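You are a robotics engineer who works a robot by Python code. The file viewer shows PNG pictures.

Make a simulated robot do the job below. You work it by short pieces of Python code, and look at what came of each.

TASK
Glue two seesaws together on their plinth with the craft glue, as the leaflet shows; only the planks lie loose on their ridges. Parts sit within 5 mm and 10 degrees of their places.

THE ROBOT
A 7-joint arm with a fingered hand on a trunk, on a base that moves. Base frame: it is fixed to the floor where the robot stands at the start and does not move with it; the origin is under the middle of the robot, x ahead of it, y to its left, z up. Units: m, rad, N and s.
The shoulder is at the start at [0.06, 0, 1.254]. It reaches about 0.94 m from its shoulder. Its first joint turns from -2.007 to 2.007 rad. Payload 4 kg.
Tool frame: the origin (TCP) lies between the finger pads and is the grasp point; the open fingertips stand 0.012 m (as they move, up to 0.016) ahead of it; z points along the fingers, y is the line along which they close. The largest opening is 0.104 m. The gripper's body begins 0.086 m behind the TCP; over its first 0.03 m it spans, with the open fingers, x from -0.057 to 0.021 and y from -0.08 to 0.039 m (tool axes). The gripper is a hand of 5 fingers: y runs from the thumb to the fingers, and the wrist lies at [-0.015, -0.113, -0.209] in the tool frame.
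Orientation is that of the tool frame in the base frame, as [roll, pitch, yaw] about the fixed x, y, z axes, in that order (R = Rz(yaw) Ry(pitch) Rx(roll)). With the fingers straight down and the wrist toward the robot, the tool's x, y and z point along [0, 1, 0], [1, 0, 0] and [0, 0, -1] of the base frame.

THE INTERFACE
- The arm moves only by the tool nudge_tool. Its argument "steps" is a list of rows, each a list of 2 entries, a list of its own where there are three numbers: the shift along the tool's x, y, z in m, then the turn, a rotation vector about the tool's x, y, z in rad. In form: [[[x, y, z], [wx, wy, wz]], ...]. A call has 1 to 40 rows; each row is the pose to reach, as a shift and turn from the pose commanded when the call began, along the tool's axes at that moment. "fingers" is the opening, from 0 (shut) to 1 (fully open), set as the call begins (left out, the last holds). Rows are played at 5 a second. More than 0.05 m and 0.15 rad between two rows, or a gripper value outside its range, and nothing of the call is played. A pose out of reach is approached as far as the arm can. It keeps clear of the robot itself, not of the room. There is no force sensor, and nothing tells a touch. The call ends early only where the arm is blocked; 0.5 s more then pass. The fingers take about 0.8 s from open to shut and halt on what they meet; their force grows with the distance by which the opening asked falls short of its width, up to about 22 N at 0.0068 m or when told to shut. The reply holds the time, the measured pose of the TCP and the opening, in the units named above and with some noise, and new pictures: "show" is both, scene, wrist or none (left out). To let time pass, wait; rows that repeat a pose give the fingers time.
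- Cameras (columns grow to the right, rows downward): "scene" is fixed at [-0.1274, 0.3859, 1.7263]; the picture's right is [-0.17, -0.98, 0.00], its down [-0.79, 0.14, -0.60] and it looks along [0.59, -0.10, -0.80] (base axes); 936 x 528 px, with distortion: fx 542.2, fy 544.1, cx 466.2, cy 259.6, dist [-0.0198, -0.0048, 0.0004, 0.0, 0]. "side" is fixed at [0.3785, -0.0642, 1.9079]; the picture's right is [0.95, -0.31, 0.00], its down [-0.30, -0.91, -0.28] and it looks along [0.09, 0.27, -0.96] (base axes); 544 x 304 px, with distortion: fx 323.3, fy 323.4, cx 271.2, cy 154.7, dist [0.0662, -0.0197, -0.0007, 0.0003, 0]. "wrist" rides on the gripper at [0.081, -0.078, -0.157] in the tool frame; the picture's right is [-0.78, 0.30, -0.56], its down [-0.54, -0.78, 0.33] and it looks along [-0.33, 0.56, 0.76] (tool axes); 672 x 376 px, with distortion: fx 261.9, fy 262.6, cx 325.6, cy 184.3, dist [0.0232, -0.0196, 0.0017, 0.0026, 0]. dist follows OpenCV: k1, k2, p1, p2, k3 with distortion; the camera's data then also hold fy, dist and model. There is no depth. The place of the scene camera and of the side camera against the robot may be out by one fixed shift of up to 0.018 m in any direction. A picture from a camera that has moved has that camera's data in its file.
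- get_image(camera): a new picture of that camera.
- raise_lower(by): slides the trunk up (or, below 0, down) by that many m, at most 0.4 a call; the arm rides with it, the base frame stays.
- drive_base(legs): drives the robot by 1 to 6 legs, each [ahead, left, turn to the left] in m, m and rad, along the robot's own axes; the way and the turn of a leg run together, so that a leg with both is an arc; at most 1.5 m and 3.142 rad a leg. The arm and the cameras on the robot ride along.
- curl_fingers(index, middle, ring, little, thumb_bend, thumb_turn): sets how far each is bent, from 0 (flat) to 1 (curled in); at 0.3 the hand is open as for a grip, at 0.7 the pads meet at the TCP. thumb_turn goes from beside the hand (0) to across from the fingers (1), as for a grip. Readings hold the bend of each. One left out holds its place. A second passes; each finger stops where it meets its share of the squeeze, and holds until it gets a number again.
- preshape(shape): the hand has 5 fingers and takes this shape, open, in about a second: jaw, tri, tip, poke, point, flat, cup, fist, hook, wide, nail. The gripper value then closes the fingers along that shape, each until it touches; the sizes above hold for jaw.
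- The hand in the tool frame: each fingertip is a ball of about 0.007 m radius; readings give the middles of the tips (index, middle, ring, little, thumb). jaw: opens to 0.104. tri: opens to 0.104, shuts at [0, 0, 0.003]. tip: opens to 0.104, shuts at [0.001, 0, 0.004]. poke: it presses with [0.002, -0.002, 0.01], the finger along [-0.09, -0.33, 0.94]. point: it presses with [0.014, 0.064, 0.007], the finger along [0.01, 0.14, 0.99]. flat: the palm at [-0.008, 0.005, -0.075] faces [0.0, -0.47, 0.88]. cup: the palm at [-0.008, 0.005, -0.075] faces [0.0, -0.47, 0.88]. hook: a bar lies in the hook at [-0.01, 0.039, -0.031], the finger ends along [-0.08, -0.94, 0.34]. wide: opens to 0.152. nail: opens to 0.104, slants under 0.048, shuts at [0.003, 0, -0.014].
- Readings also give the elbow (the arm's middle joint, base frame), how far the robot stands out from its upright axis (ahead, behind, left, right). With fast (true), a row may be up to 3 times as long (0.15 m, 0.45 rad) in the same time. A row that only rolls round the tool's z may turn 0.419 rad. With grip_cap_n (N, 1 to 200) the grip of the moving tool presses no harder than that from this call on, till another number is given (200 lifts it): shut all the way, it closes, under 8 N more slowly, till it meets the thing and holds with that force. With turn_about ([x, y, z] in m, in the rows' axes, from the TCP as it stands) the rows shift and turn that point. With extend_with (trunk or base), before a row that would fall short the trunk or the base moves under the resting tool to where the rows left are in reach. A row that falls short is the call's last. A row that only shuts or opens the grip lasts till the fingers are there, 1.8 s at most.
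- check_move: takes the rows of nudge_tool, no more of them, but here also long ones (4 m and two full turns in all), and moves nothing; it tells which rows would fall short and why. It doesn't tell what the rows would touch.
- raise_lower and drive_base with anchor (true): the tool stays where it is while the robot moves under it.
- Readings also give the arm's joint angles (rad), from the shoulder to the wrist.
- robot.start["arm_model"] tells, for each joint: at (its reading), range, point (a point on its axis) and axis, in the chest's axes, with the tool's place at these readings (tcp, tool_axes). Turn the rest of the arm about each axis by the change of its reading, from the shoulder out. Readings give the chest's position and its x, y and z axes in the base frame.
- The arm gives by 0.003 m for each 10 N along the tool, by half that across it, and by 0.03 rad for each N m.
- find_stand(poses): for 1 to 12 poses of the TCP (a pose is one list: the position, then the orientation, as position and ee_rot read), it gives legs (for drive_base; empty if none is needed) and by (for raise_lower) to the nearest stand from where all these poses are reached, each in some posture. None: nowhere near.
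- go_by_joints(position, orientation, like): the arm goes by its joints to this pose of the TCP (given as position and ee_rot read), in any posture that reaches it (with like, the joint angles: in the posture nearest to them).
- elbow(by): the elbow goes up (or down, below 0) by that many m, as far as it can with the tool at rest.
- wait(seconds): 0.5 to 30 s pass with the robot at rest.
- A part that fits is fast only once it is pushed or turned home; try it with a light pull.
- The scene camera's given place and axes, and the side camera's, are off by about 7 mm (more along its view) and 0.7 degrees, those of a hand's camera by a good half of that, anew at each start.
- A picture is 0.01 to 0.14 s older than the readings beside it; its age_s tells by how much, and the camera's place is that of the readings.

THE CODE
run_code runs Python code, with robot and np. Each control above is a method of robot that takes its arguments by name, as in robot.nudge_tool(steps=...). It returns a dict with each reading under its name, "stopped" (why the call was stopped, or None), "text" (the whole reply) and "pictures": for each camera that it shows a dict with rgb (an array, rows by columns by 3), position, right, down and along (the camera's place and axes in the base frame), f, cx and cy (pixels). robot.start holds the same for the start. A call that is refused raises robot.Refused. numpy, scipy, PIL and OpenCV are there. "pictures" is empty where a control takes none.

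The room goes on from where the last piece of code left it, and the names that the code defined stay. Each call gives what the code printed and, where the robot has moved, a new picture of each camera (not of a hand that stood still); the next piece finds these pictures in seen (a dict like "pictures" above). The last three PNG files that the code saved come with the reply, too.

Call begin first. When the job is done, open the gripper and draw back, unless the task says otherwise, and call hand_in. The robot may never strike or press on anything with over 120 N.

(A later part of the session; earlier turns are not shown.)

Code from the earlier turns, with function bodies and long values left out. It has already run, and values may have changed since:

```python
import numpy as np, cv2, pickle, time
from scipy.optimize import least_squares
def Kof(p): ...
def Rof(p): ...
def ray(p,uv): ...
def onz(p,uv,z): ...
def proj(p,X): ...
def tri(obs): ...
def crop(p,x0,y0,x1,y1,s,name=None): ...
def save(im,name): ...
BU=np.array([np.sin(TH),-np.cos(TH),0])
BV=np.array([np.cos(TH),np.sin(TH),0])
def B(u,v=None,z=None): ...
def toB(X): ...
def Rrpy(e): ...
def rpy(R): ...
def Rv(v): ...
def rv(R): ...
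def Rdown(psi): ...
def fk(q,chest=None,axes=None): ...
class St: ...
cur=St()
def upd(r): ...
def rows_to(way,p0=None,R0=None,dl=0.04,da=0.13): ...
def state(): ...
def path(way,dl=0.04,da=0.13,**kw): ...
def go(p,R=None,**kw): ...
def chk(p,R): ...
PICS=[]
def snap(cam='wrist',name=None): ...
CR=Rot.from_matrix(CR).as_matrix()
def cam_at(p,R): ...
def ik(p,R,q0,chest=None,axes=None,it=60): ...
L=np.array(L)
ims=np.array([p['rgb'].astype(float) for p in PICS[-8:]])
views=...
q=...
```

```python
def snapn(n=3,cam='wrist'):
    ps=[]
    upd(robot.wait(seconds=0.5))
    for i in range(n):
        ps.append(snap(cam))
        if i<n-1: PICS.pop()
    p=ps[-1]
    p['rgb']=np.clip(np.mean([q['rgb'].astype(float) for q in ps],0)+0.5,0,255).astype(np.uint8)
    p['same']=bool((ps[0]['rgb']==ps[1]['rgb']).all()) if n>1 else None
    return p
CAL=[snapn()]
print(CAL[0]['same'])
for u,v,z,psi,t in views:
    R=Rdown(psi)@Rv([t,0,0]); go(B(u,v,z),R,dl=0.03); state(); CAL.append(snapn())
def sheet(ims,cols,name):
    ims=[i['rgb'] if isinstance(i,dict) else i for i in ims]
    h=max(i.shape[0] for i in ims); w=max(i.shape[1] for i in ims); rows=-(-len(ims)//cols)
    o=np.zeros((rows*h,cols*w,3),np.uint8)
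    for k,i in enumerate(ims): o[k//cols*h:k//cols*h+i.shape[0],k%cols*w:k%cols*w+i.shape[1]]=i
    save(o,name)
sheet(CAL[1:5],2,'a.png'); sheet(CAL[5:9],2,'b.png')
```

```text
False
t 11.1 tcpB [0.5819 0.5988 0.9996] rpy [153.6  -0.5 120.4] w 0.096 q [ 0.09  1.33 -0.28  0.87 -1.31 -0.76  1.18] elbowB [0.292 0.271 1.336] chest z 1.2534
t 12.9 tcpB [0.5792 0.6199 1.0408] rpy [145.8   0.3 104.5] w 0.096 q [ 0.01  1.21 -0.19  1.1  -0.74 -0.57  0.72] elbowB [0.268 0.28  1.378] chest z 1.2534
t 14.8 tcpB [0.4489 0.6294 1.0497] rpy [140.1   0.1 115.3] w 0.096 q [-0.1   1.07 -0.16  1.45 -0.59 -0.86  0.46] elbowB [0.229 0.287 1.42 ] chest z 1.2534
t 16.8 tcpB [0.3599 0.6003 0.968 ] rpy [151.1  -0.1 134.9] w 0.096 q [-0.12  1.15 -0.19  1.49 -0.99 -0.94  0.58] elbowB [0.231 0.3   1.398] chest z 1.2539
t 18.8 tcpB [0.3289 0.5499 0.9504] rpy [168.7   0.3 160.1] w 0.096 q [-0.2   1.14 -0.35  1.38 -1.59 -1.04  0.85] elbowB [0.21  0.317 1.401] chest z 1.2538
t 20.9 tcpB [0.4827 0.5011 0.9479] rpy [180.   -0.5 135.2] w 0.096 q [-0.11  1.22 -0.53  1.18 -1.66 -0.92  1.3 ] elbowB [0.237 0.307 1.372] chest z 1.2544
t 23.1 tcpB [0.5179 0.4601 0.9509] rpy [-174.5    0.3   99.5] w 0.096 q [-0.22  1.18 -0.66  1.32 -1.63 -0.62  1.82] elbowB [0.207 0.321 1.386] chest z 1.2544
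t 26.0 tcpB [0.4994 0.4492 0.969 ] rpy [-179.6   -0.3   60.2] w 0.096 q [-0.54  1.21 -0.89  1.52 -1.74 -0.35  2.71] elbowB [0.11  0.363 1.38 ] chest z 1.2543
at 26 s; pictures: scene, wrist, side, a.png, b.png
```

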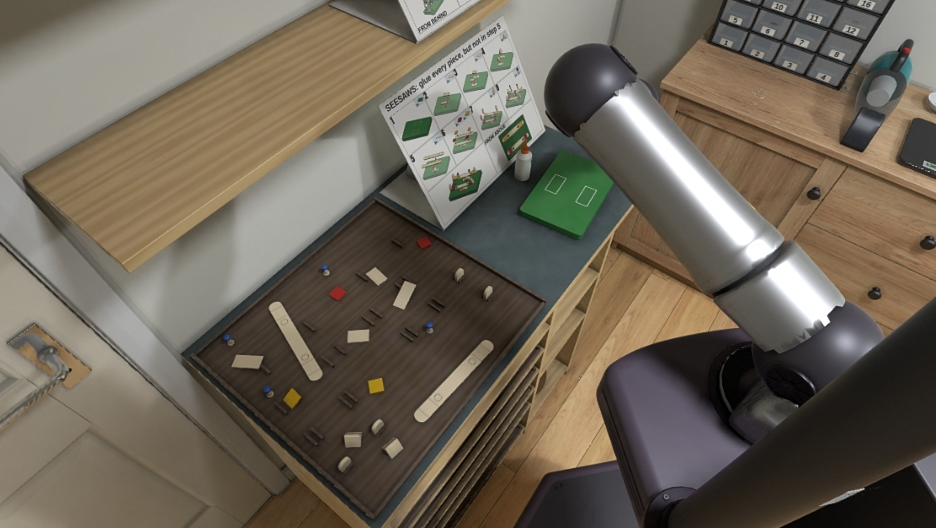

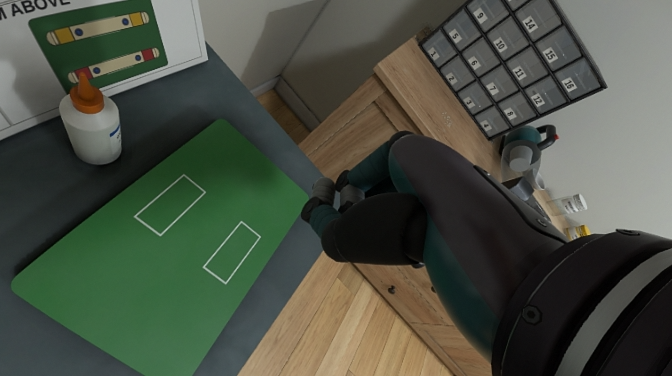

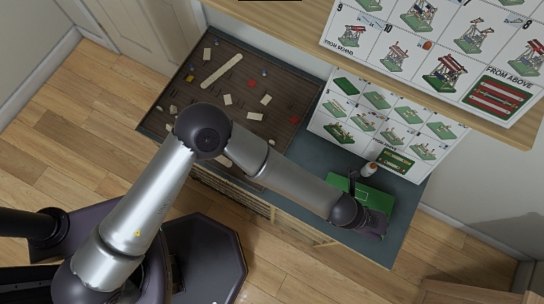

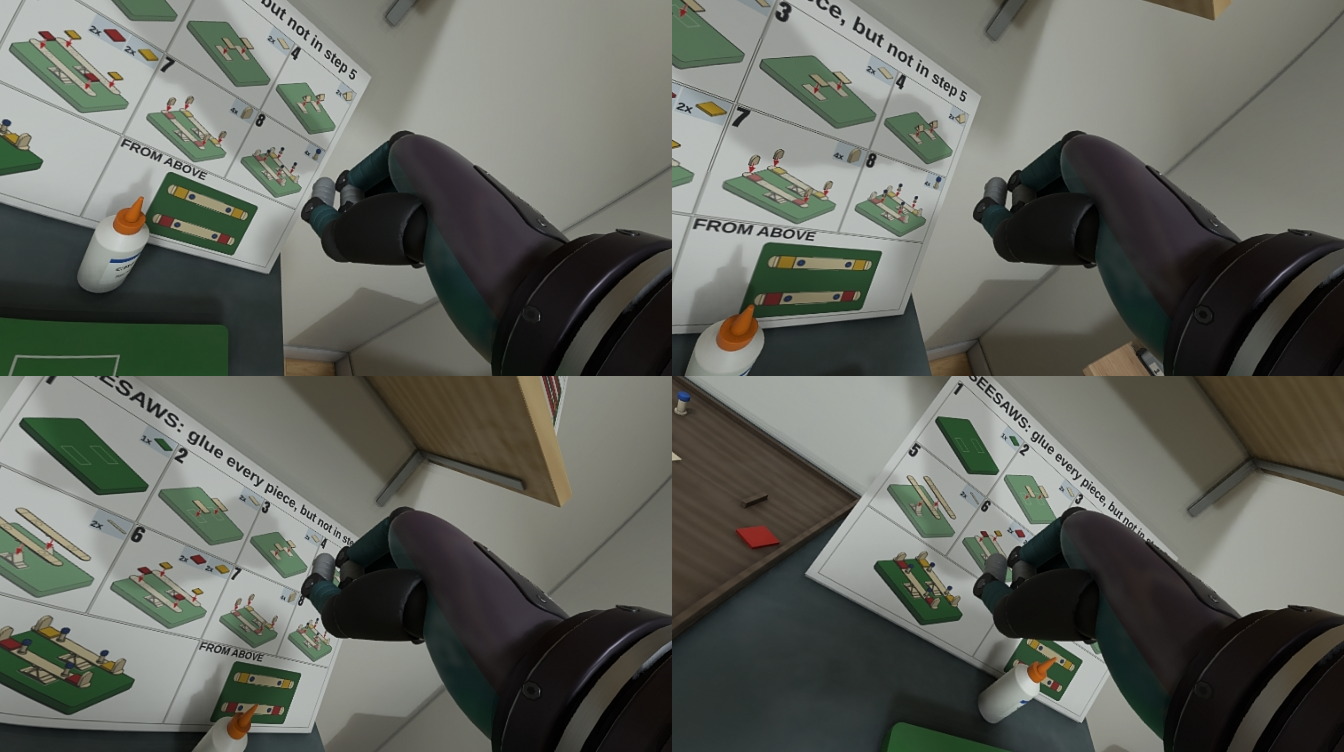

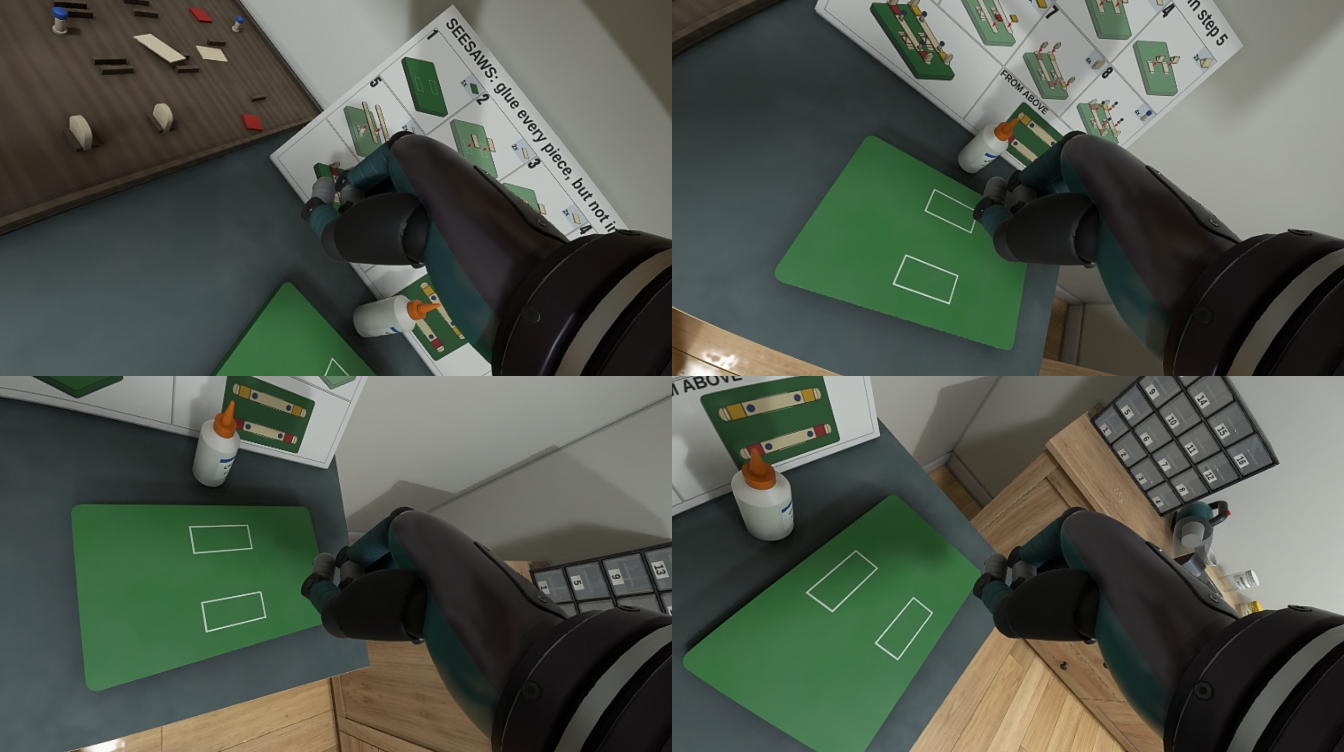

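```python
bl=tri([(CAL[0],(25,153)),(CAL[4],(133,197)),(CAL[5],(271,159))]); print(toB(bl[0]),bl[1])
tr=tri([(CAL[1],(371,77)),(CAL[2],(308,98)),(CAL[6],(571,45))]); print(toB(tr[0]),tr[1])
br=tri([(CAL[1],(267,273)),(CAL[7],(329,92)),(CAL[8],(208,59)),(CAL[4],(412,343))]); print(toB(br[0]),br[1])
def mkplane(bl,br,tr):
    ex=br-bl; Wd=np.linalg.norm(ex); ex/=Wd; ey=tr-br; ey-=ex*(ey@ex); H=np.linalg.norm(ey); ey/=H
    return bl+ey*H,ex,-ey,Wd,H
LO,LX,LY,LW,LH=mkplane(bl[0],br[0],tr[0]); print(LW,LH,toB(np.cross(LX,LY)))
def rect(p,O,ex,ey,w,h,res,mask=None,interp=cv2.INTER_CUBIC):
    nx,ny=int(round(w/res)),int(round(h/res))
    gx,gy=np.meshgrid((np.arange(nx)+0.5)*res,(np.arange(ny)+0.5)*res)
    X=O+gx.reshape(-1,1)*ex+gy.reshape(-1,1)*ey
    c=(X-p['position'])@Rof(p); ok=(c[:,2]>0.01)&(np.hypot(c[:,0],c[:,1])<1.65*c[:,2])
    uv=proj(p,X); uv[~ok]=-100
    mx=uv[:,0].reshape(ny,nx).astype(np.float32); my=uv[:,1].reshape(ny,nx).astype(np.float32)
    im=cv2.remap(p['rgb'],mx,my,interp)
    m=np.full(p['rgb'].shape[:2],255,np.uint8) if mask is None else mask
    return im,cv2.remap(m,mx,my,cv2.INTER_NEAREST)>0
FM=np.full((376,672),255,np.uint8)
cv2.fillPoly(FM,[np.array([(295,215),(310,172),(345,160),(395,124),(430,130),(490,160),(570,232),(672,222),(672,376),(485,376),(430,310),(418,272),(325,265)])],0)
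ims=[rect(p,LO,LX,LY,LW,LH,0.0007,FM)[0] for p in CAL[:7]]
sheet(ims[:4],2,'a.png')
```

```text
[0.2225 0.6796 0.8225] [0.0015 0.0022 0.0036]
[0.6379 0.8222 1.0833] [0.0015 0.0007 0.0017]
[0.6361 0.6726 0.8333] [0.0011 0.0037 0.0001 0.0038]
0.4137601411036708 0.29125503919484524 [ 0.028   0.8577 -0.5134]
at 26 s; pictures: a.png
```

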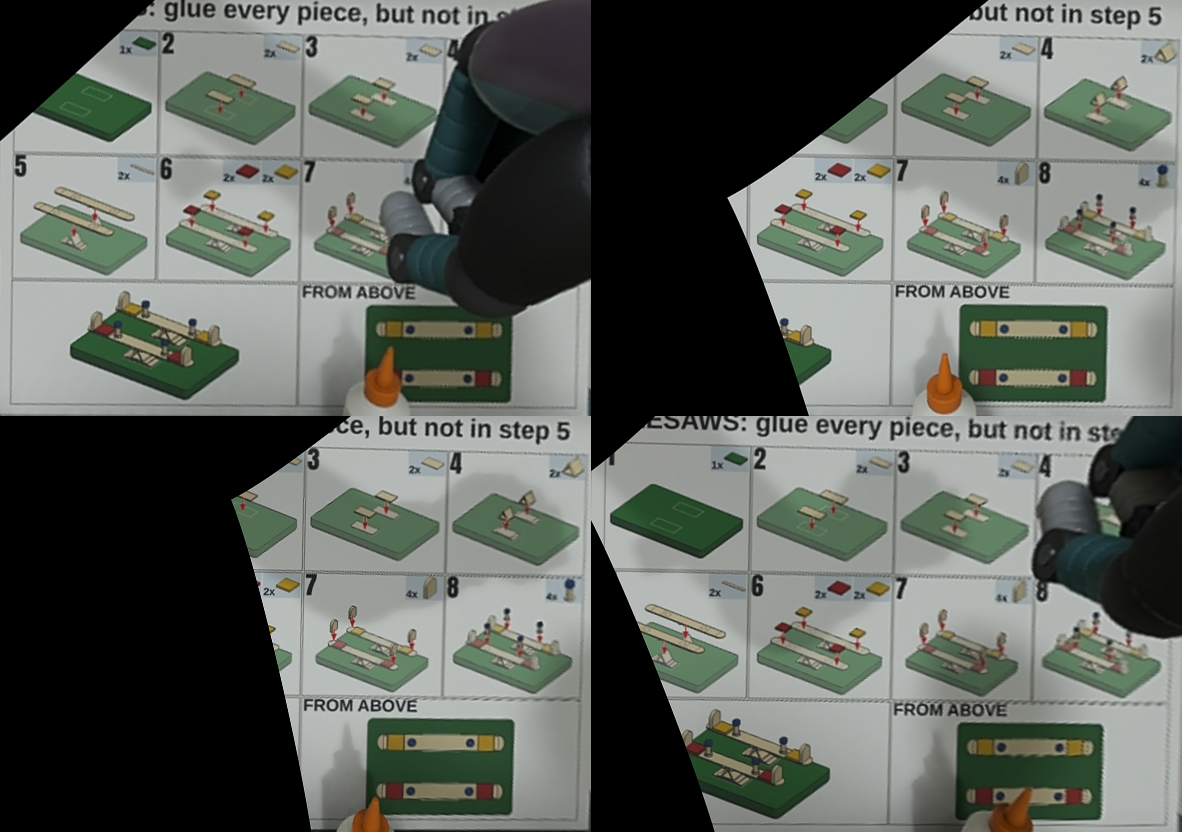

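```python
def gray(im): 
    g=cv2.cvtColor(im,cv2.COLOR_RGB2GRAY).astype(np.float32); g=np.log(g+8)
    return cv2.GaussianBlur(g,(0,0),1.2)-cv2.GaussianBlur(g,(0,0),7)
def subpix(m):
    _,mx,_,(x,y)=cv2.minMaxLoc(m)
    if x in(0,m.shape[1]-1) or y in(0,m.shape[0]-1): return None
    dx=0.5*(m[y,x-1]-m[y,x+1])/(m[y,x-1]-2*m[y,x]+m[y,x+1]); dy=0.5*(m[y-1,x]-m[y+1,x])/(m[y-1,x]-2*m[y,x]+m[y+1,x])
    return x+dx,y+dy,mx
def plane_tracks(ps,O,ex,ey,w,h,res,masks,hw=14,sr=22,thr=0.8,nmax=150,q=0.03):
    R_=[rect(p,O,ex,ey,w,h,res,m) for p,m in zip(ps,masks)]
    G=[gray(r[0]) for r in R_]; M=[cv2.erode(r[1].astype(np.uint8),np.ones((2*hw+9,2*hw+9),np.uint8),borderValue=0,borderType=cv2.BORDER_CONSTANT) for r in R_]
    used=np.ones_like(M[0]); T=[]
    for i in np.argsort([-m.sum() for m in M]):
        c=cv2.goodFeaturesToTrack(G[i],nmax,q,hw,mask=M[i]*used,blockSize=9)
        if c is None: continue
        for x,y in c.reshape(-1,2).astype(int):
            t=G[i][y-hw:y+hw+1,x-hw:x+hw+1]; ob={i:(x,y)}
            for j in range(len(ps)):
                if j==i or not M[j][y,x]: continue
                x0,y0=max(0,x-hw-sr),max(0,y-hw-sr)
                s=subpix(cv2.matchTemplate(G[j][y0:y+hw+sr+1,x0:x+hw+sr+1],t,cv2.TM_CCOEFF_NORMED))
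                if s and s[2]>thr and M[j][int(s[1]+y0+hw),int(s[0]+x0+hw)]: ob[j]=(s[0]+x0+hw,s[1]+y0+hw)
            if len(ob)>=2:
                cv2.circle(used,(int(x),int(y)),hw,0,-1)
                T.append({ps[j]['id']:proj(ps[j],O+(a+.5)*res*ex+(b+.5)*res*ey) for j,(a,b) in ob.items()})
    return T
TL=plane_tracks(CAL,LO,LX,LY,LW,LH,0.0006,[FM]*9); print(len(TL),np.bincount([len(t) for t in TL]))
def fixcam(p,x,dx=None):
    c=dict(p); R=Rof(p); U,_,Vt=np.linalg.svd(R); R=U@Vt
    if dx is None: dx=np.zeros(6)
    c['position']=p['position']+R@(x[:3]+dx[:3]); c['right'],c['down'],c['along']=(R@Rv(x[3:6]+dx[3:6])).T
    if len(x)>6: c['f']=p['f']*(1+x[6]); c['fy']=p['fy']*(1+x[6]); c['cx']=p['cx']+x[7]*260; c['cy']=p['cy']+x[8]*260
    return c
def ba_res(T,cams):
    ids=sorted(cams); n=len(T)
    A=np.zeros((n,3,3)); b=np.zeros((n,3)); store={}
    for i in ids:
        k=[j for j,t in enumerate(T) if i in t]
        if not k: continue
        uv=np.array([T[j][i] for j in k]); d=np.atleast_2d(ray(cams[i],uv)); Mx=np.eye(3)-d[:,:,None]*d[:,None,:]
        A[k]+=Mx; b[k]+=Mx@cams[i]['position']; store[i]=(k,uv)
    X=np.linalg.solve(A,b[:,:,None])[:,:,0]
    res={i:np.atleast_2d(proj(cams[i],X[k]))-uv for i,(k,uv) in store.items()}
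    return X,res,store
def solve_he(T,n=6,x0=None):
    ids=sorted({i for t in T for i in t})
    f=lambda x: np.r_[np.concatenate([r.ravel() for r in ba_res(T,{i:fixcam(PICS[i],x) for i in ids})[1].values()]),x[:3]/0.01,x[3:]/0.02]
    s=least_squares(f,np.zeros(n) if x0 is None else x0,loss='soft_l1',f_scale=0.4,x_scale=0.01)
    X,res,_=ba_res(T,{i:fixcam(PICS[i],s.x) for i in ids})
    print(s.x,'med',np.median(np.abs(s.fun)),'sd',np.sqrt(np.diag(np.linalg.inv(s.jac.T@s.jac)))*0.3)
    print({i:np.round(np.median(r,0),2).tolist() for i,r in res.items()})
    return s.x,X
T3=[t for t in TL if len(t)>=3]
HE,X=solve_he(T3); HE9,_=solve_he(T3,9)
```

```text
code11:14: RuntimeWarning: overflow encountered in scalar negative
  for i in np.argsort([-m.sum() for m in M]):
237 [ 0  0 19 93 81 21 10  6  7]
[-0.0048  0.0054 -0.0009  0.0089  0.0102  0.0025] med 0.2586501240281365 sd [0.0002 0.0002 0.0001 0.0004 0.0004 0.0002]
{17: [-0.15, 0.19], 18: [-0.21, 0.05], 19: [-0.03, 0.78], 20: [0.06, -0.61], 21: [-0.06, 0.16], 22: [0.38, -0.26], 23: [0.32, 0.17], 24: [-0.41, -1.0], 25: [0.8, 0.05]}
[-0.0079  0.0059 -0.0038  0.0092  0.0123  0.0025  0.0099 -0.0044  0.004 ] med 0.2530663640899036 sd [0.0003 0.0003 0.0004 0.0006 0.0004 0.0002 0.0013 0.0009 0.0009]
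{17: [-0.21, 0.2], 18: [-0.07, -0.08], 19: [0.1, 0.69], 20: [-0.05, -0.44], 21: [-0.07, 0.22], 22: [0.4, -0.29], 23: [0.41, 0.06], 24: [-0.47, -1.28], 25: [0.6, 0.1]}
at 26 s; pictures: none, as the robot has not moved
```

```python
FC=lambda p: fixcam(p,HE)
c0=X.mean(0); n=np.linalg.svd(X-c0)[2][2]; d=(X-c0)@n; k=np.abs(d)<0.003; c0=X[k].mean(0); n=np.linalg.svd(X[k]-c0)[2][2]
print(toB(c0),toB(n),d[k].std())
def onpl(p,uv,c0,n):
    d=ray(p,uv); return p['position']+d*((c0-p['position'])@n)/(d@n)
bl=onpl(FC(CAL[0]),(25,153),c0,n); br=onpl(FC(CAL[1]),(267,273),c0,n); tr=onpl(FC(CAL[1]),(371,77),c0,n)
print(toB(bl),toB(br),toB(tr))
LO,LX,LY,LW,LH=mkplane(bl,br,tr); print(LW,LH)
def lf(p,x0,y0,w,h,res): return rect(FC(p),LO+LX*x0+LY*y0,LX,LY,w,h,res)[0]
save(lf(CAL[3],0.04,0.19,0.16,0.1,0.00015),'a.png')
sheet([lf(CAL[2],0.2,0.02,0.21,0.18,0.0002)],1,'b.png')
sheet([lf(CAL[2],0.25,0.205,0.13,0.085,0.00015),crop(CAL[1],70,185,165,300,5)],2,'c.png')
```

```text
[0.4475 0.7543 0.9554] [ 0.005  -0.8698  0.4933] 0.0011110889356195682
[0.2239 0.678  0.8232] [0.6413 0.6788 0.8204] [0.6423 0.8279 1.0832]
0.41734498418108557 0.30220520334279544
at 26 s; pictures: a.png, b.png, c.png
```

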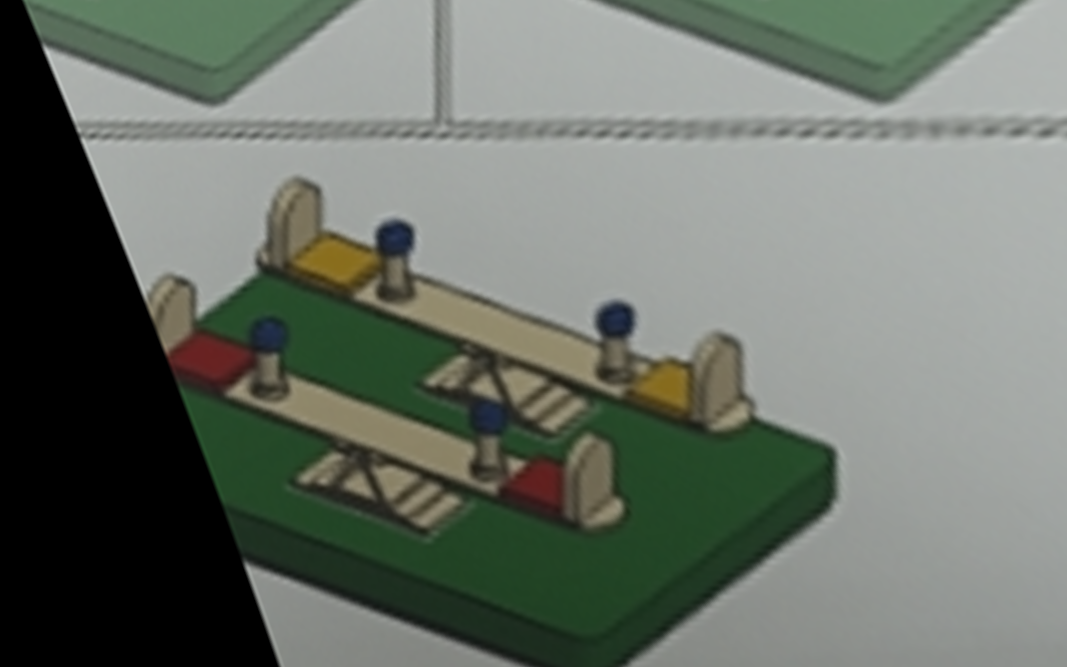

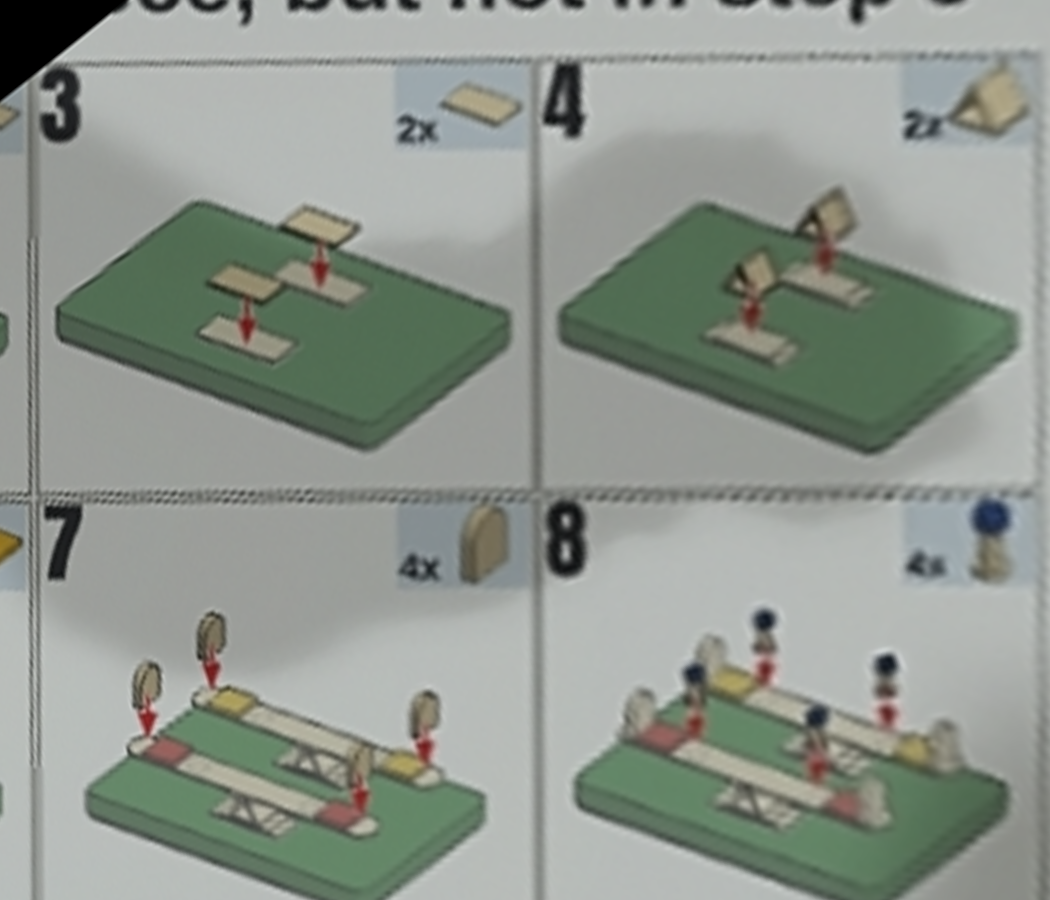

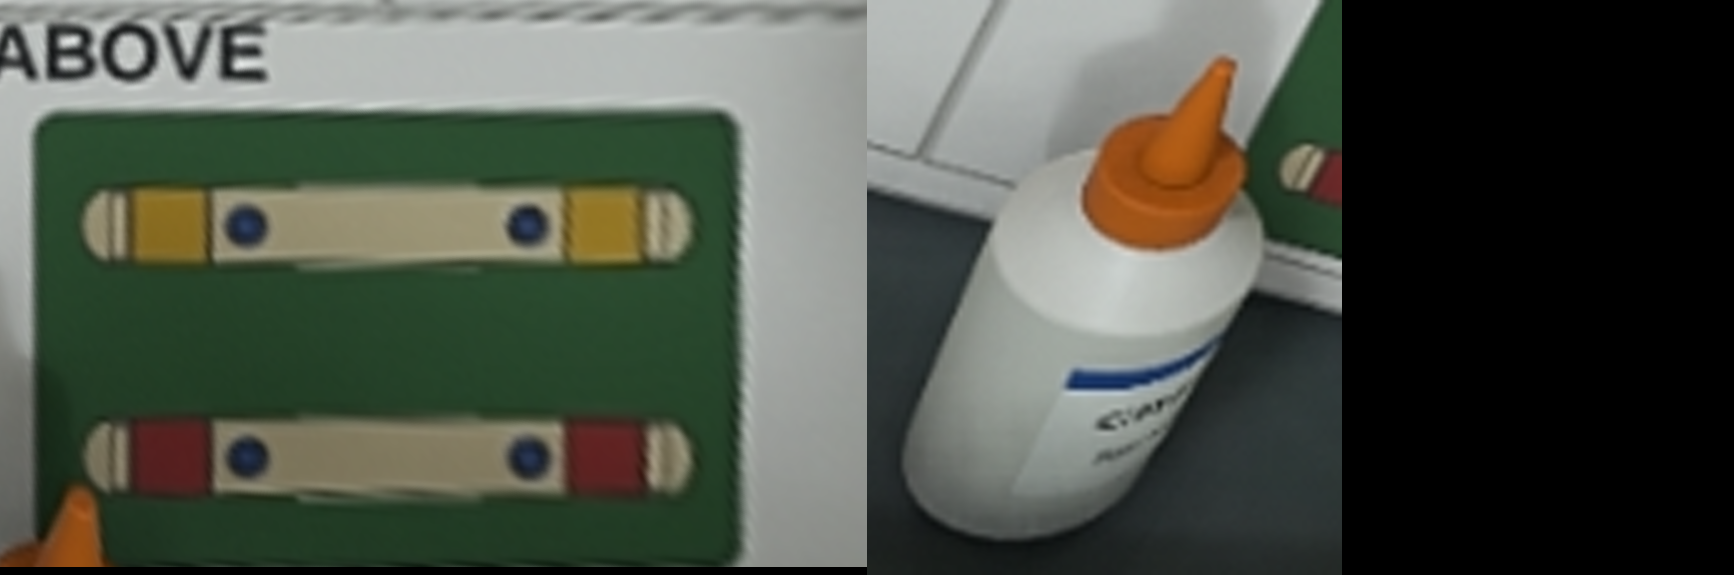

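```python
x,e=tri([(FC(CAL[3]),(559,130)),(FC(CAL[2]),(545,20))]); print('shelf corner low',toB(x),e)
x,e=tri([(FC(CAL[3]),(571,123)),(FC(CAL[2]),(556,9))]); print('shelf corner top',toB(x),e)
x,e=tri([(FC(CAL[0]),(280,245.5)),(FC(CAL[1]),(141.5,196.5)),(FC(CAL[5]),(440,306)),(FC(CAL[7]),(233,25.5))]); print('nozzle',toB(x),e)
views=[(0.16,0.50,0.97,45,0),(0.05,0.48,0.97,60,0.1),(-0.08,0.48,0.97,80,0.1),(-0.2,0.47,0.96,100,0.1),(-0.2,0.6,0.95,80,0),(-0.08,0.62,0.95,60,0),(0.04,0.64,0.95,45,0),(0.14,0.64,0.95,45,0)]
q=cur.q
for u,v,z,psi,t in views:
    R=Rdown(psi)@Rv([t,0,0]); q,e,Pj=ik(B(u,v,z),R,q); print(np.round(q,2),round(e,4),toB(Pj[[3,5]]).round(2).tolist(), chk(B(u,v,z),R).split('\n')[0])
```

```text
shelf corner low [0.6644 0.6644 1.2602] [0.0011 0.0011]
shelf corner top [0.6632 0.6616 1.2705] [0.0009 0.0009]
nozzle [0.4701 0.6352 0.9282] [0.0013 0.0012 0.002  0.0005]
[-1.07  1.02 -0.83  2.01 -1.   -0.82  1.11] 0.0 [[-0.05, 0.33, 1.44], [0.18, 0.39, 1.18]] every row is in reach
[-1.29  0.94 -0.79  2.06 -1.15 -0.74  1.14] 0.0 [[-0.1, 0.29, 1.46], [0.09, 0.4, 1.19]] every row is in reach
[-1.49  0.91 -0.71  1.99 -1.23 -0.7   1.12] 0.0 [[-0.14, 0.25, 1.47], [-0.01, 0.42, 1.19]] every row is in reach
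[-1.63  0.95 -0.62  1.84 -1.36 -0.7   1.15] 0.0 [[-0.18, 0.23, 1.46], [-0.11, 0.43, 1.18]] every row is in reach
[-1.5   1.12 -0.62  1.51 -1.3  -0.57  1.47] 0.0 [[-0.17, 0.28, 1.41], [-0.12, 0.52, 1.16]] every row is in reach
[-1.37  1.1  -0.66  1.6  -1.18 -0.49  1.5 ] 0.0 [[-0.14, 0.3, 1.41], [-0.03, 0.52, 1.16]] every row is in reach
[-1.2   1.13 -0.7   1.58 -1.2  -0.48  1.61] 0.0 [[-0.1, 0.33, 1.4], [0.06, 0.53, 1.16]] every row is in reach
[-1.02  1.17 -0.75  1.53 -1.23 -0.63  1.54] 0.0 [[-0.04, 0.36, 1.39], [0.16, 0.53, 1.16]] every row is in reach
at 26 s; pictures: scene, wrist, side
```

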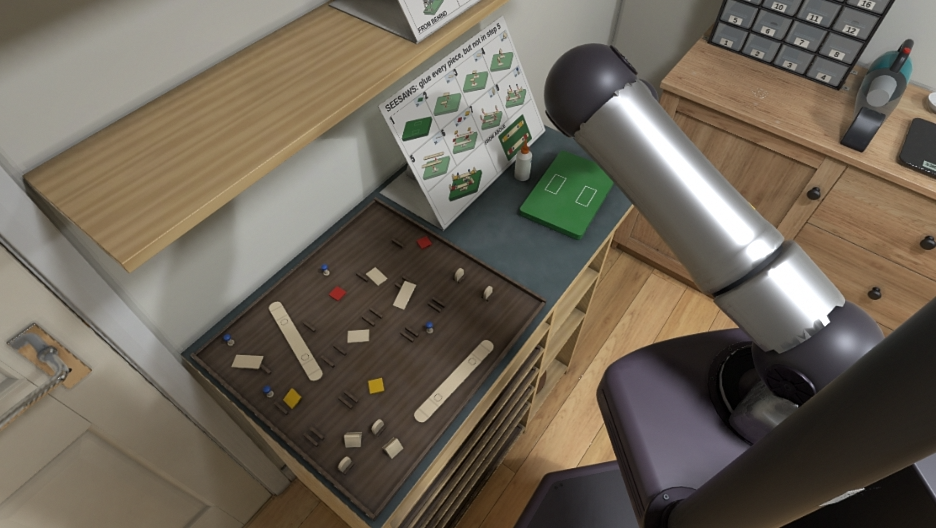

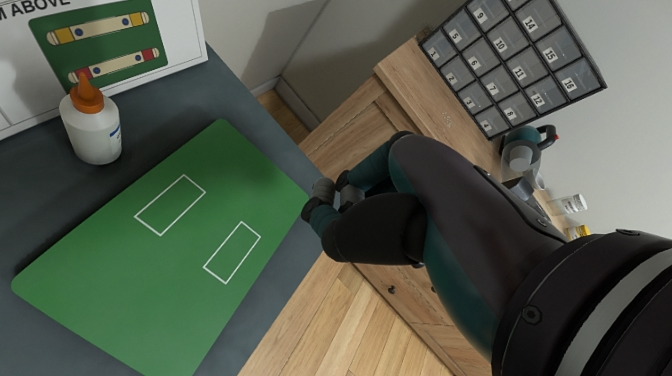

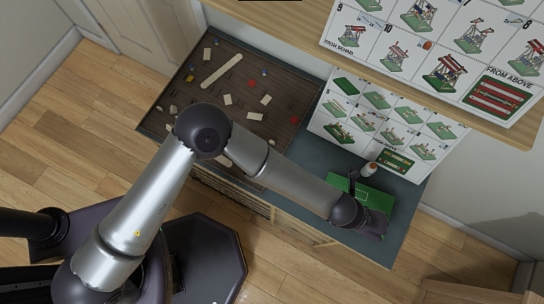

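```python
go(B(0.35,0.48,0.98),Rdown(20),dl=0.03); CAL.append(snapn())
TR=[]
for u,v,z,psi,t in views:
    R=Rdown(psi)@Rv([t,0,0]); go(B(u,v,z),R,dl=0.03); state(); TR.append(snapn())
sheet(TR[:4],2,'a.png'); sheet(TR[4:],2,'b.png')
```

```text
t 30.8 tcpB [0.1624 0.5017 0.9699] rpy [179.9  -0.1 134.8] w 0.096 q [-0.93  0.92 -0.67  2.   -1.01 -0.7   0.99] elbowB [-0.008  0.316  1.468] chest z 1.2554
t 32.6 tcpB [0.0495 0.479  0.9686] rpy [-174.3    0.   150. ] w 0.096 q [-1.12  0.84 -0.59  2.06 -1.15 -0.6   1.01] elbowB [-0.052  0.284  1.489] chest z 1.2558
t 35.5 tcpB [-0.0796  0.4793  0.9692] rpy [-174.2    0.   170.1] w 0.096 q [-1.31  0.82 -0.5   2.   -1.26 -0.56  1.02] elbowB [-0.096  0.26   1.495] chest z 1.2549
t 37.5 tcpB [-0.202   0.4708  0.9613] rpy [-174.1    0.1 -169.8] w 0.096 q [-1.46  0.87 -0.4   1.84 -1.45 -0.54  1.1 ] elbowB [-0.128  0.247  1.479] chest z 1.2546
t 39.6 tcpB [-0.1995  0.5989  0.949 ] rpy [179.9   0.  169.9] w 0.096 q [-1.36  1.04 -0.4   1.52 -1.37 -0.43  1.38] elbowB [-0.13   0.292  1.431] chest z 1.2548
t 41.5 tcpB [-0.077   0.6209  0.9514] rpy [180.    0.1 149.9] w 0.096 q [-1.24  1.02 -0.47  1.61 -1.2  -0.37  1.38] elbowB [-0.097  0.308  1.439] chest z 1.2546
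t 43.3 tcpB [0.0406 0.6409 0.9509] rpy [-179.7   -0.2  135.3] w 0.096 q [-1.08  1.05 -0.51  1.58 -1.25 -0.36  1.51] elbowB [-0.056  0.329  1.427] chest z 1.2554
t 45.0 tcpB [0.1372 0.6393 0.9486] rpy [-179.9   -0.3  134.9] w 0.096 q [-0.9   1.09 -0.56  1.54 -1.29 -0.51  1.44] elbowB [-0.007  0.348  1.419] chest z 1.2552
at 46 s; pictures: scene, wrist, side, a.png, b.png
```

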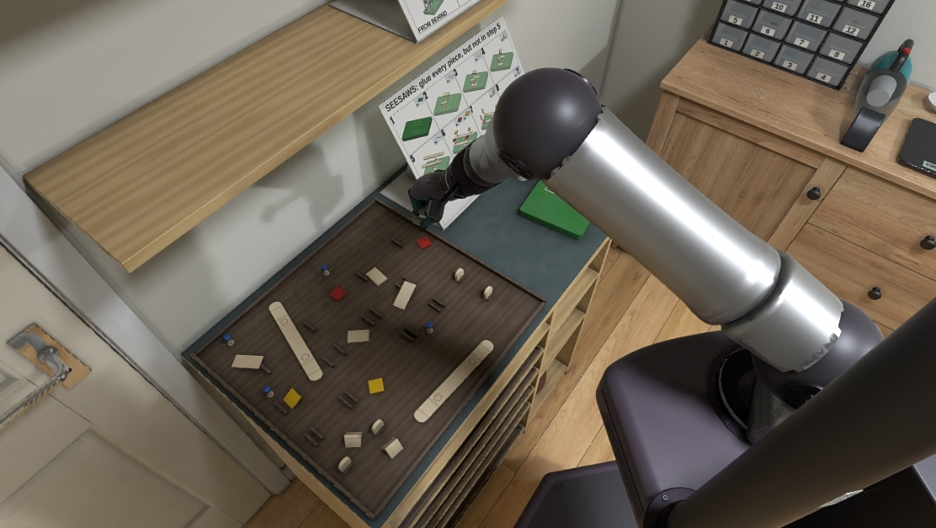

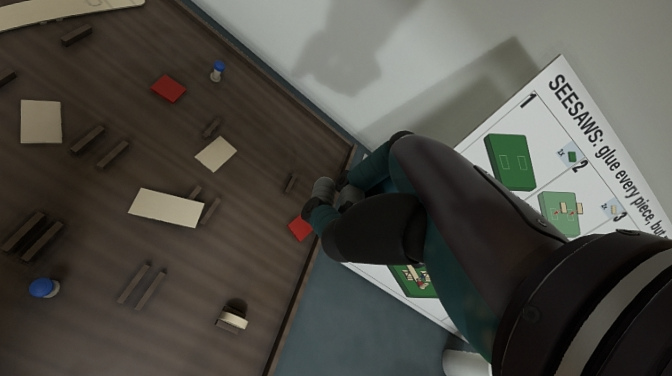

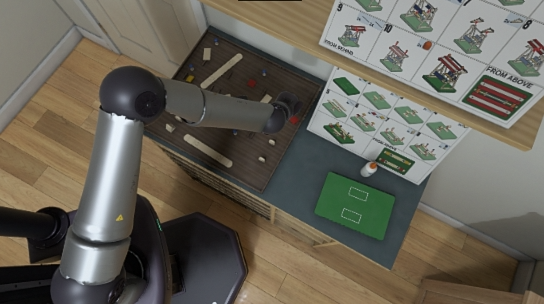

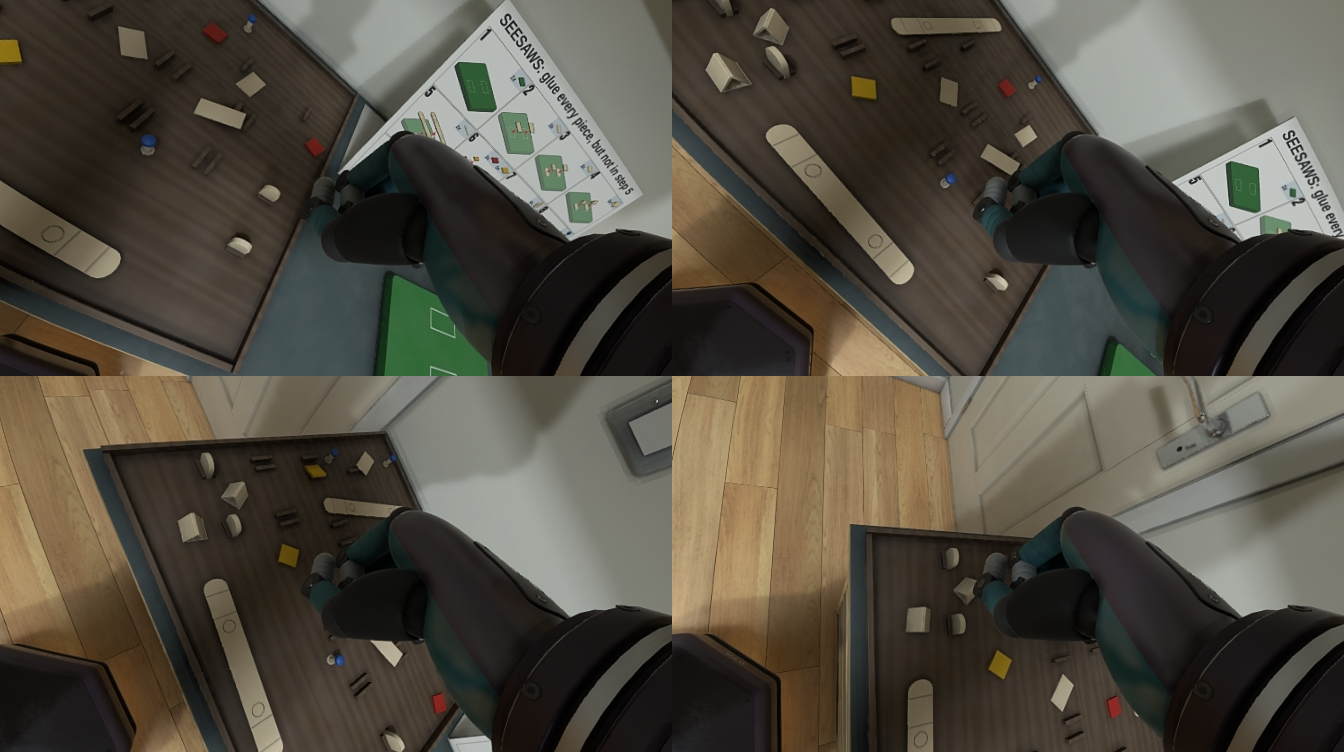

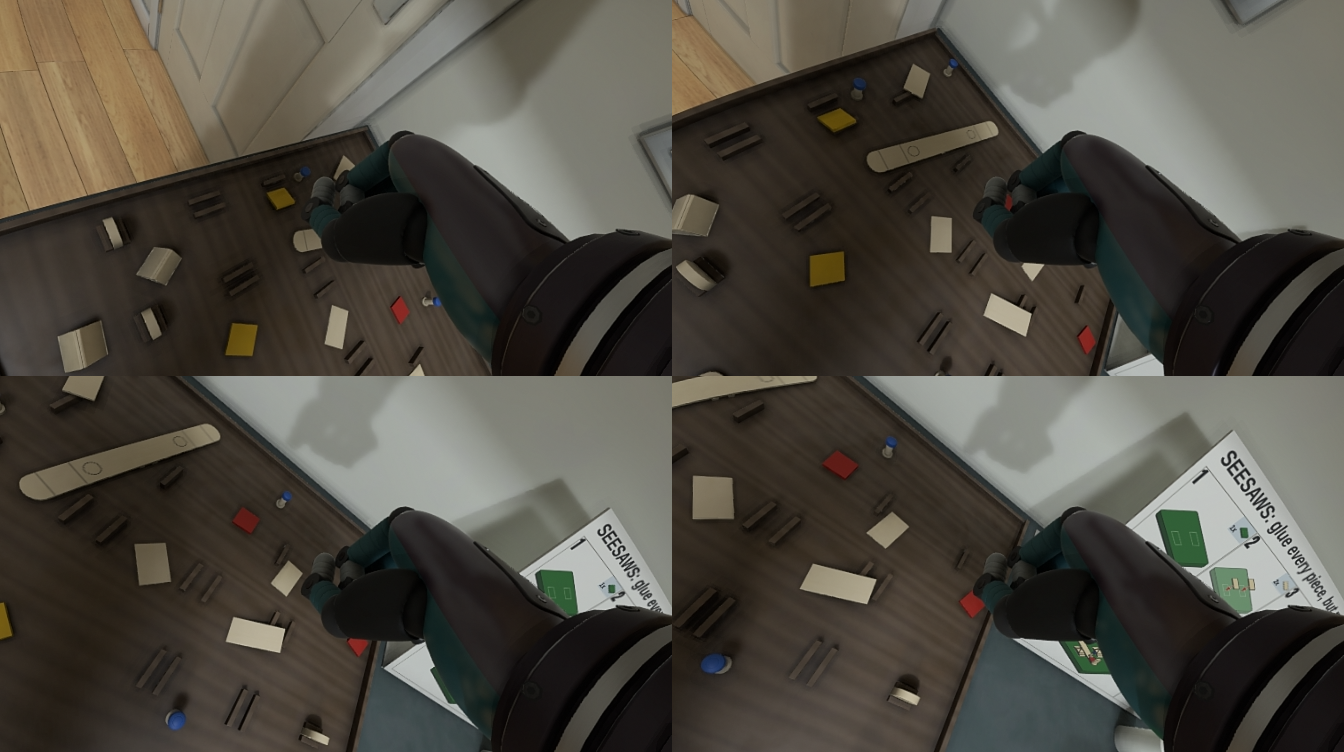

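```python
def bright(im,g=0.6): return (255*(im/255.)**g).astype(np.uint8)
save(bright(crop(TR[7],0,0,336,376,3)),'a.png')
save(bright(crop(TR[5],0,20,340,300,3.5)),'b.png')
save(bright(crop(TR[6],0,0,340,376,3)),'c.png')
```

```text
at 46 s; pictures: a.png, b.png, c.png
```

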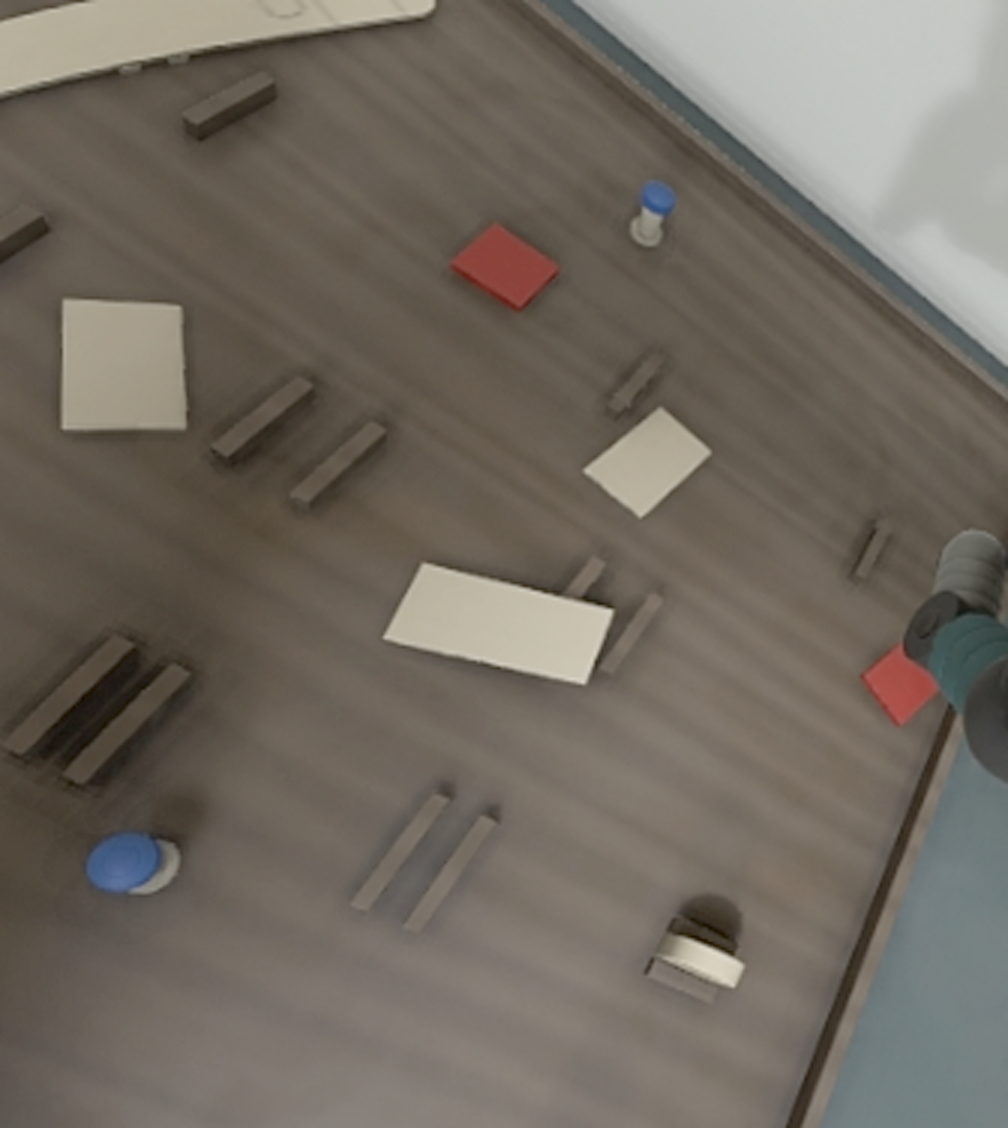

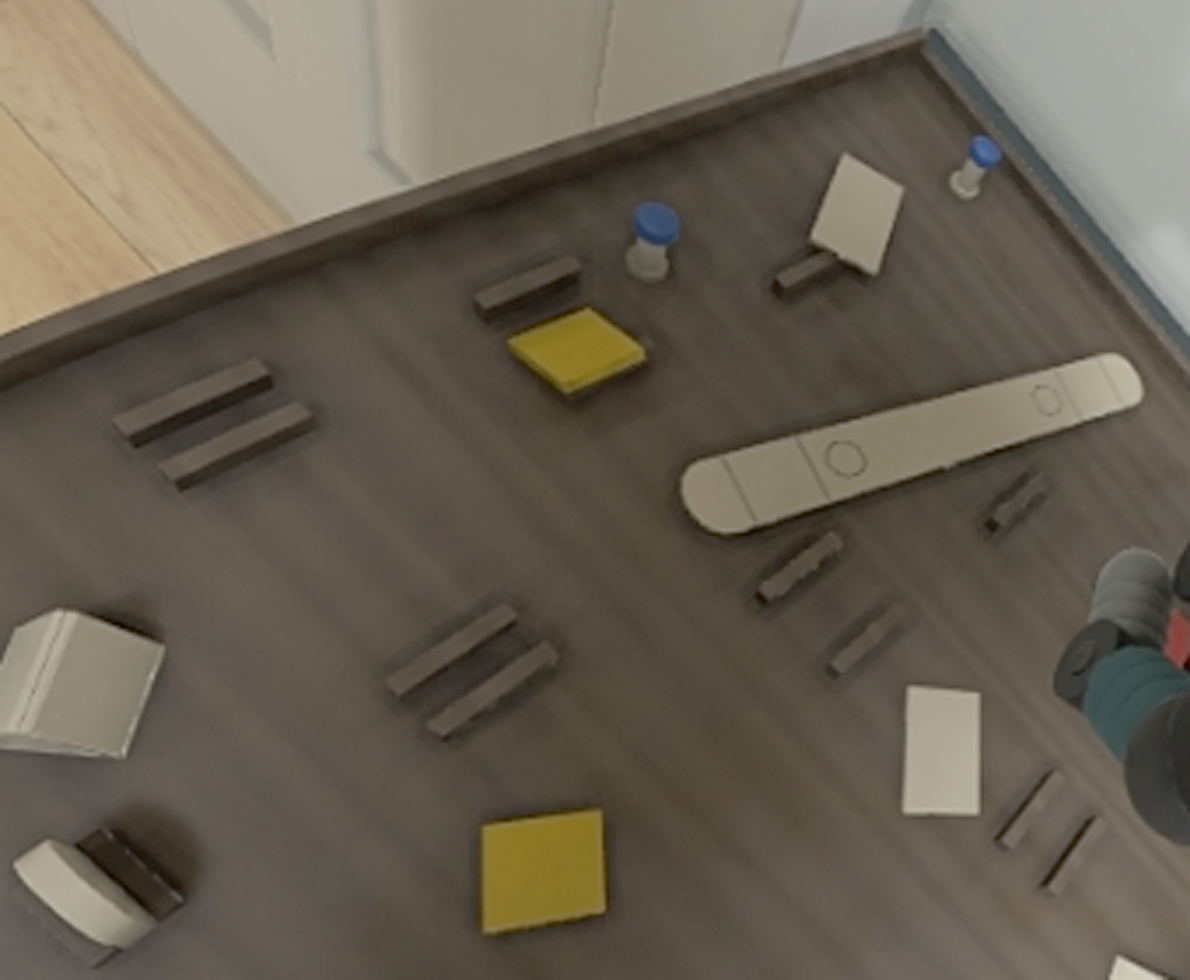

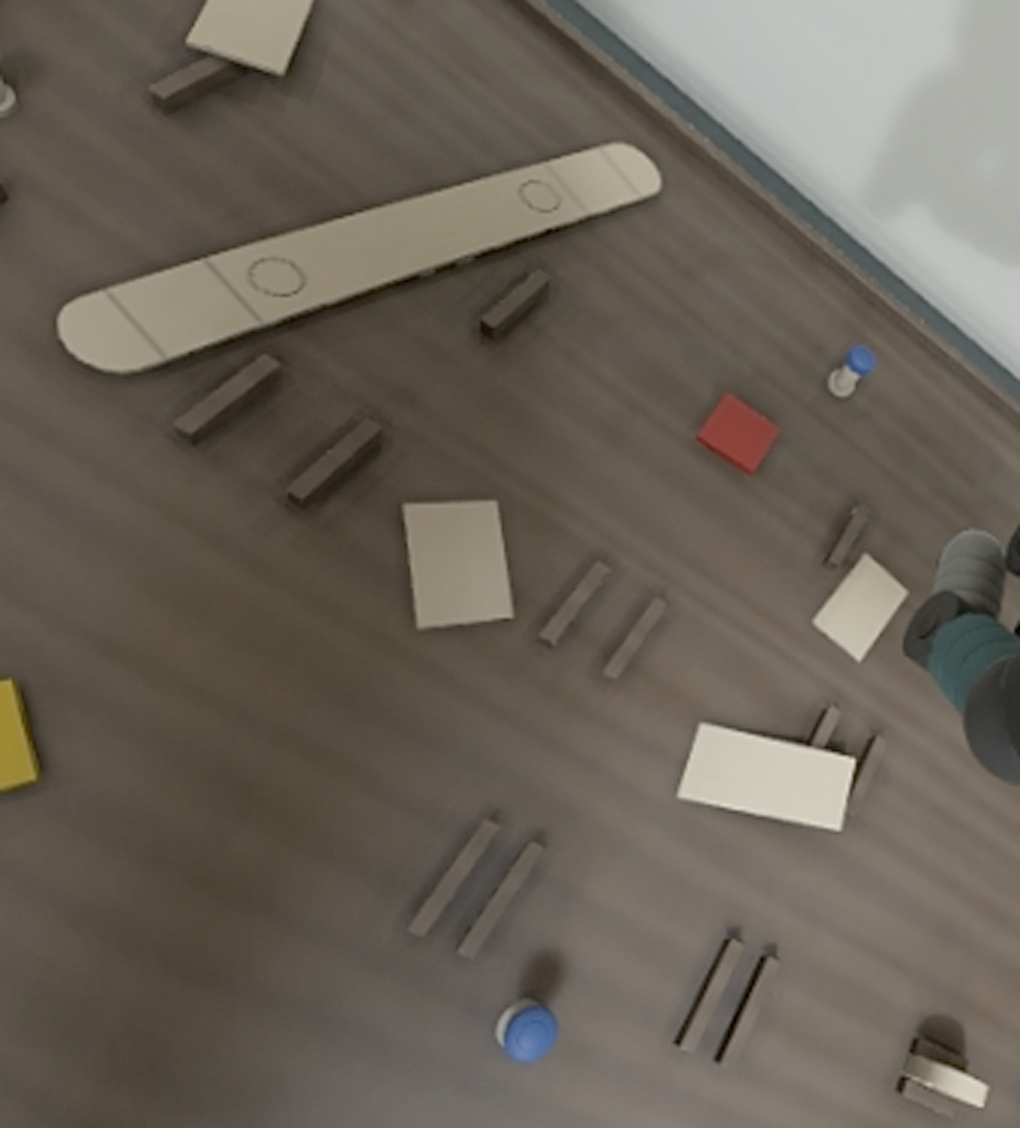

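```python
x,e=tri([(FC(TR[5]),(172.5,231.5)),(FC(TR[4]),(257.5,325))]); print(toB(x),e)
x,e=tri([(FC(TR[6]),(139,209.5)),(FC(TR[7]),(20.5,143)),(FC(TR[5]),(258,232.5))]); print(toB(x),e)
TRf=[FC(p) for p in TR]
TT=plane_tracks(TRf,B(-0.31,0.86,0.828),BU,-BV,0.52,0.48,0.0008,[FM]*8,hw=12,sr=12,thr=0.85,q=0.05); print(len(TT),np.bincount([len(t) for t in TT]))
ims=[bright(rect(p,B(-0.31,0.86,0.828),BU,-BV,0.52,0.48,0.0005,FM)[0]) for p in TRf]
ms=[rect(p,B(-0.31,0.86,0.828),BU,-BV,0.52,0.48,0.0005,FM)[1] for p in TRf]
A=np.array(ims,float); A[~np.array(ms)]=np.nan
med=np.nan_to_num(np.nanmedian(A,0)).astype(np.uint8)
def grid(im,u0,v1,res,step=0.05,col=(0,255,255)):
    im=im.copy(); h,w=im.shape[:2]
    for u in np.arange(np.ceil(u0/step)*step,u0+w*res,step):
        x=int(round((u-u0)/res-.5)); cv2.line(im,(x,0),(x,8),col,1); cv2.putText(im,'%.3g'%round(u,4),(x+2,18),0,0.4,col,1)
        for v in np.arange(np.floor(v1/step)*step,v1-h*res,-step):
            y=int(round((v1-v)/res-.5)); cv2.drawMarker(im,(x,y),col,cv2.MARKER_CROSS,5,1)
    for v in np.arange(np.floor(v1/step)*step,v1-h*res,-step):
        y=int(round((v1-v)/res-.5)); cv2.putText(im,'%.3g'%round(v,4),(2,y-2),0,0.4,col,1)
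    return im
save(grid(med,-0.31,0.86,0.0005),'a.png')
```

```text
[-0.1482  0.5631  0.8551] [0.0064 0.0064]
[-0.086   0.6266  0.815 ] [0.0075 0.0055 0.0122]
134 [ 0  0 71 33 20  6  2  2]
code16:9: RuntimeWarning: All-NaN slice encountered
  med=np.nan_to_num(np.nanmedian(A,0)).astype(np.uint8)
at 46 s; pictures: a.png
```

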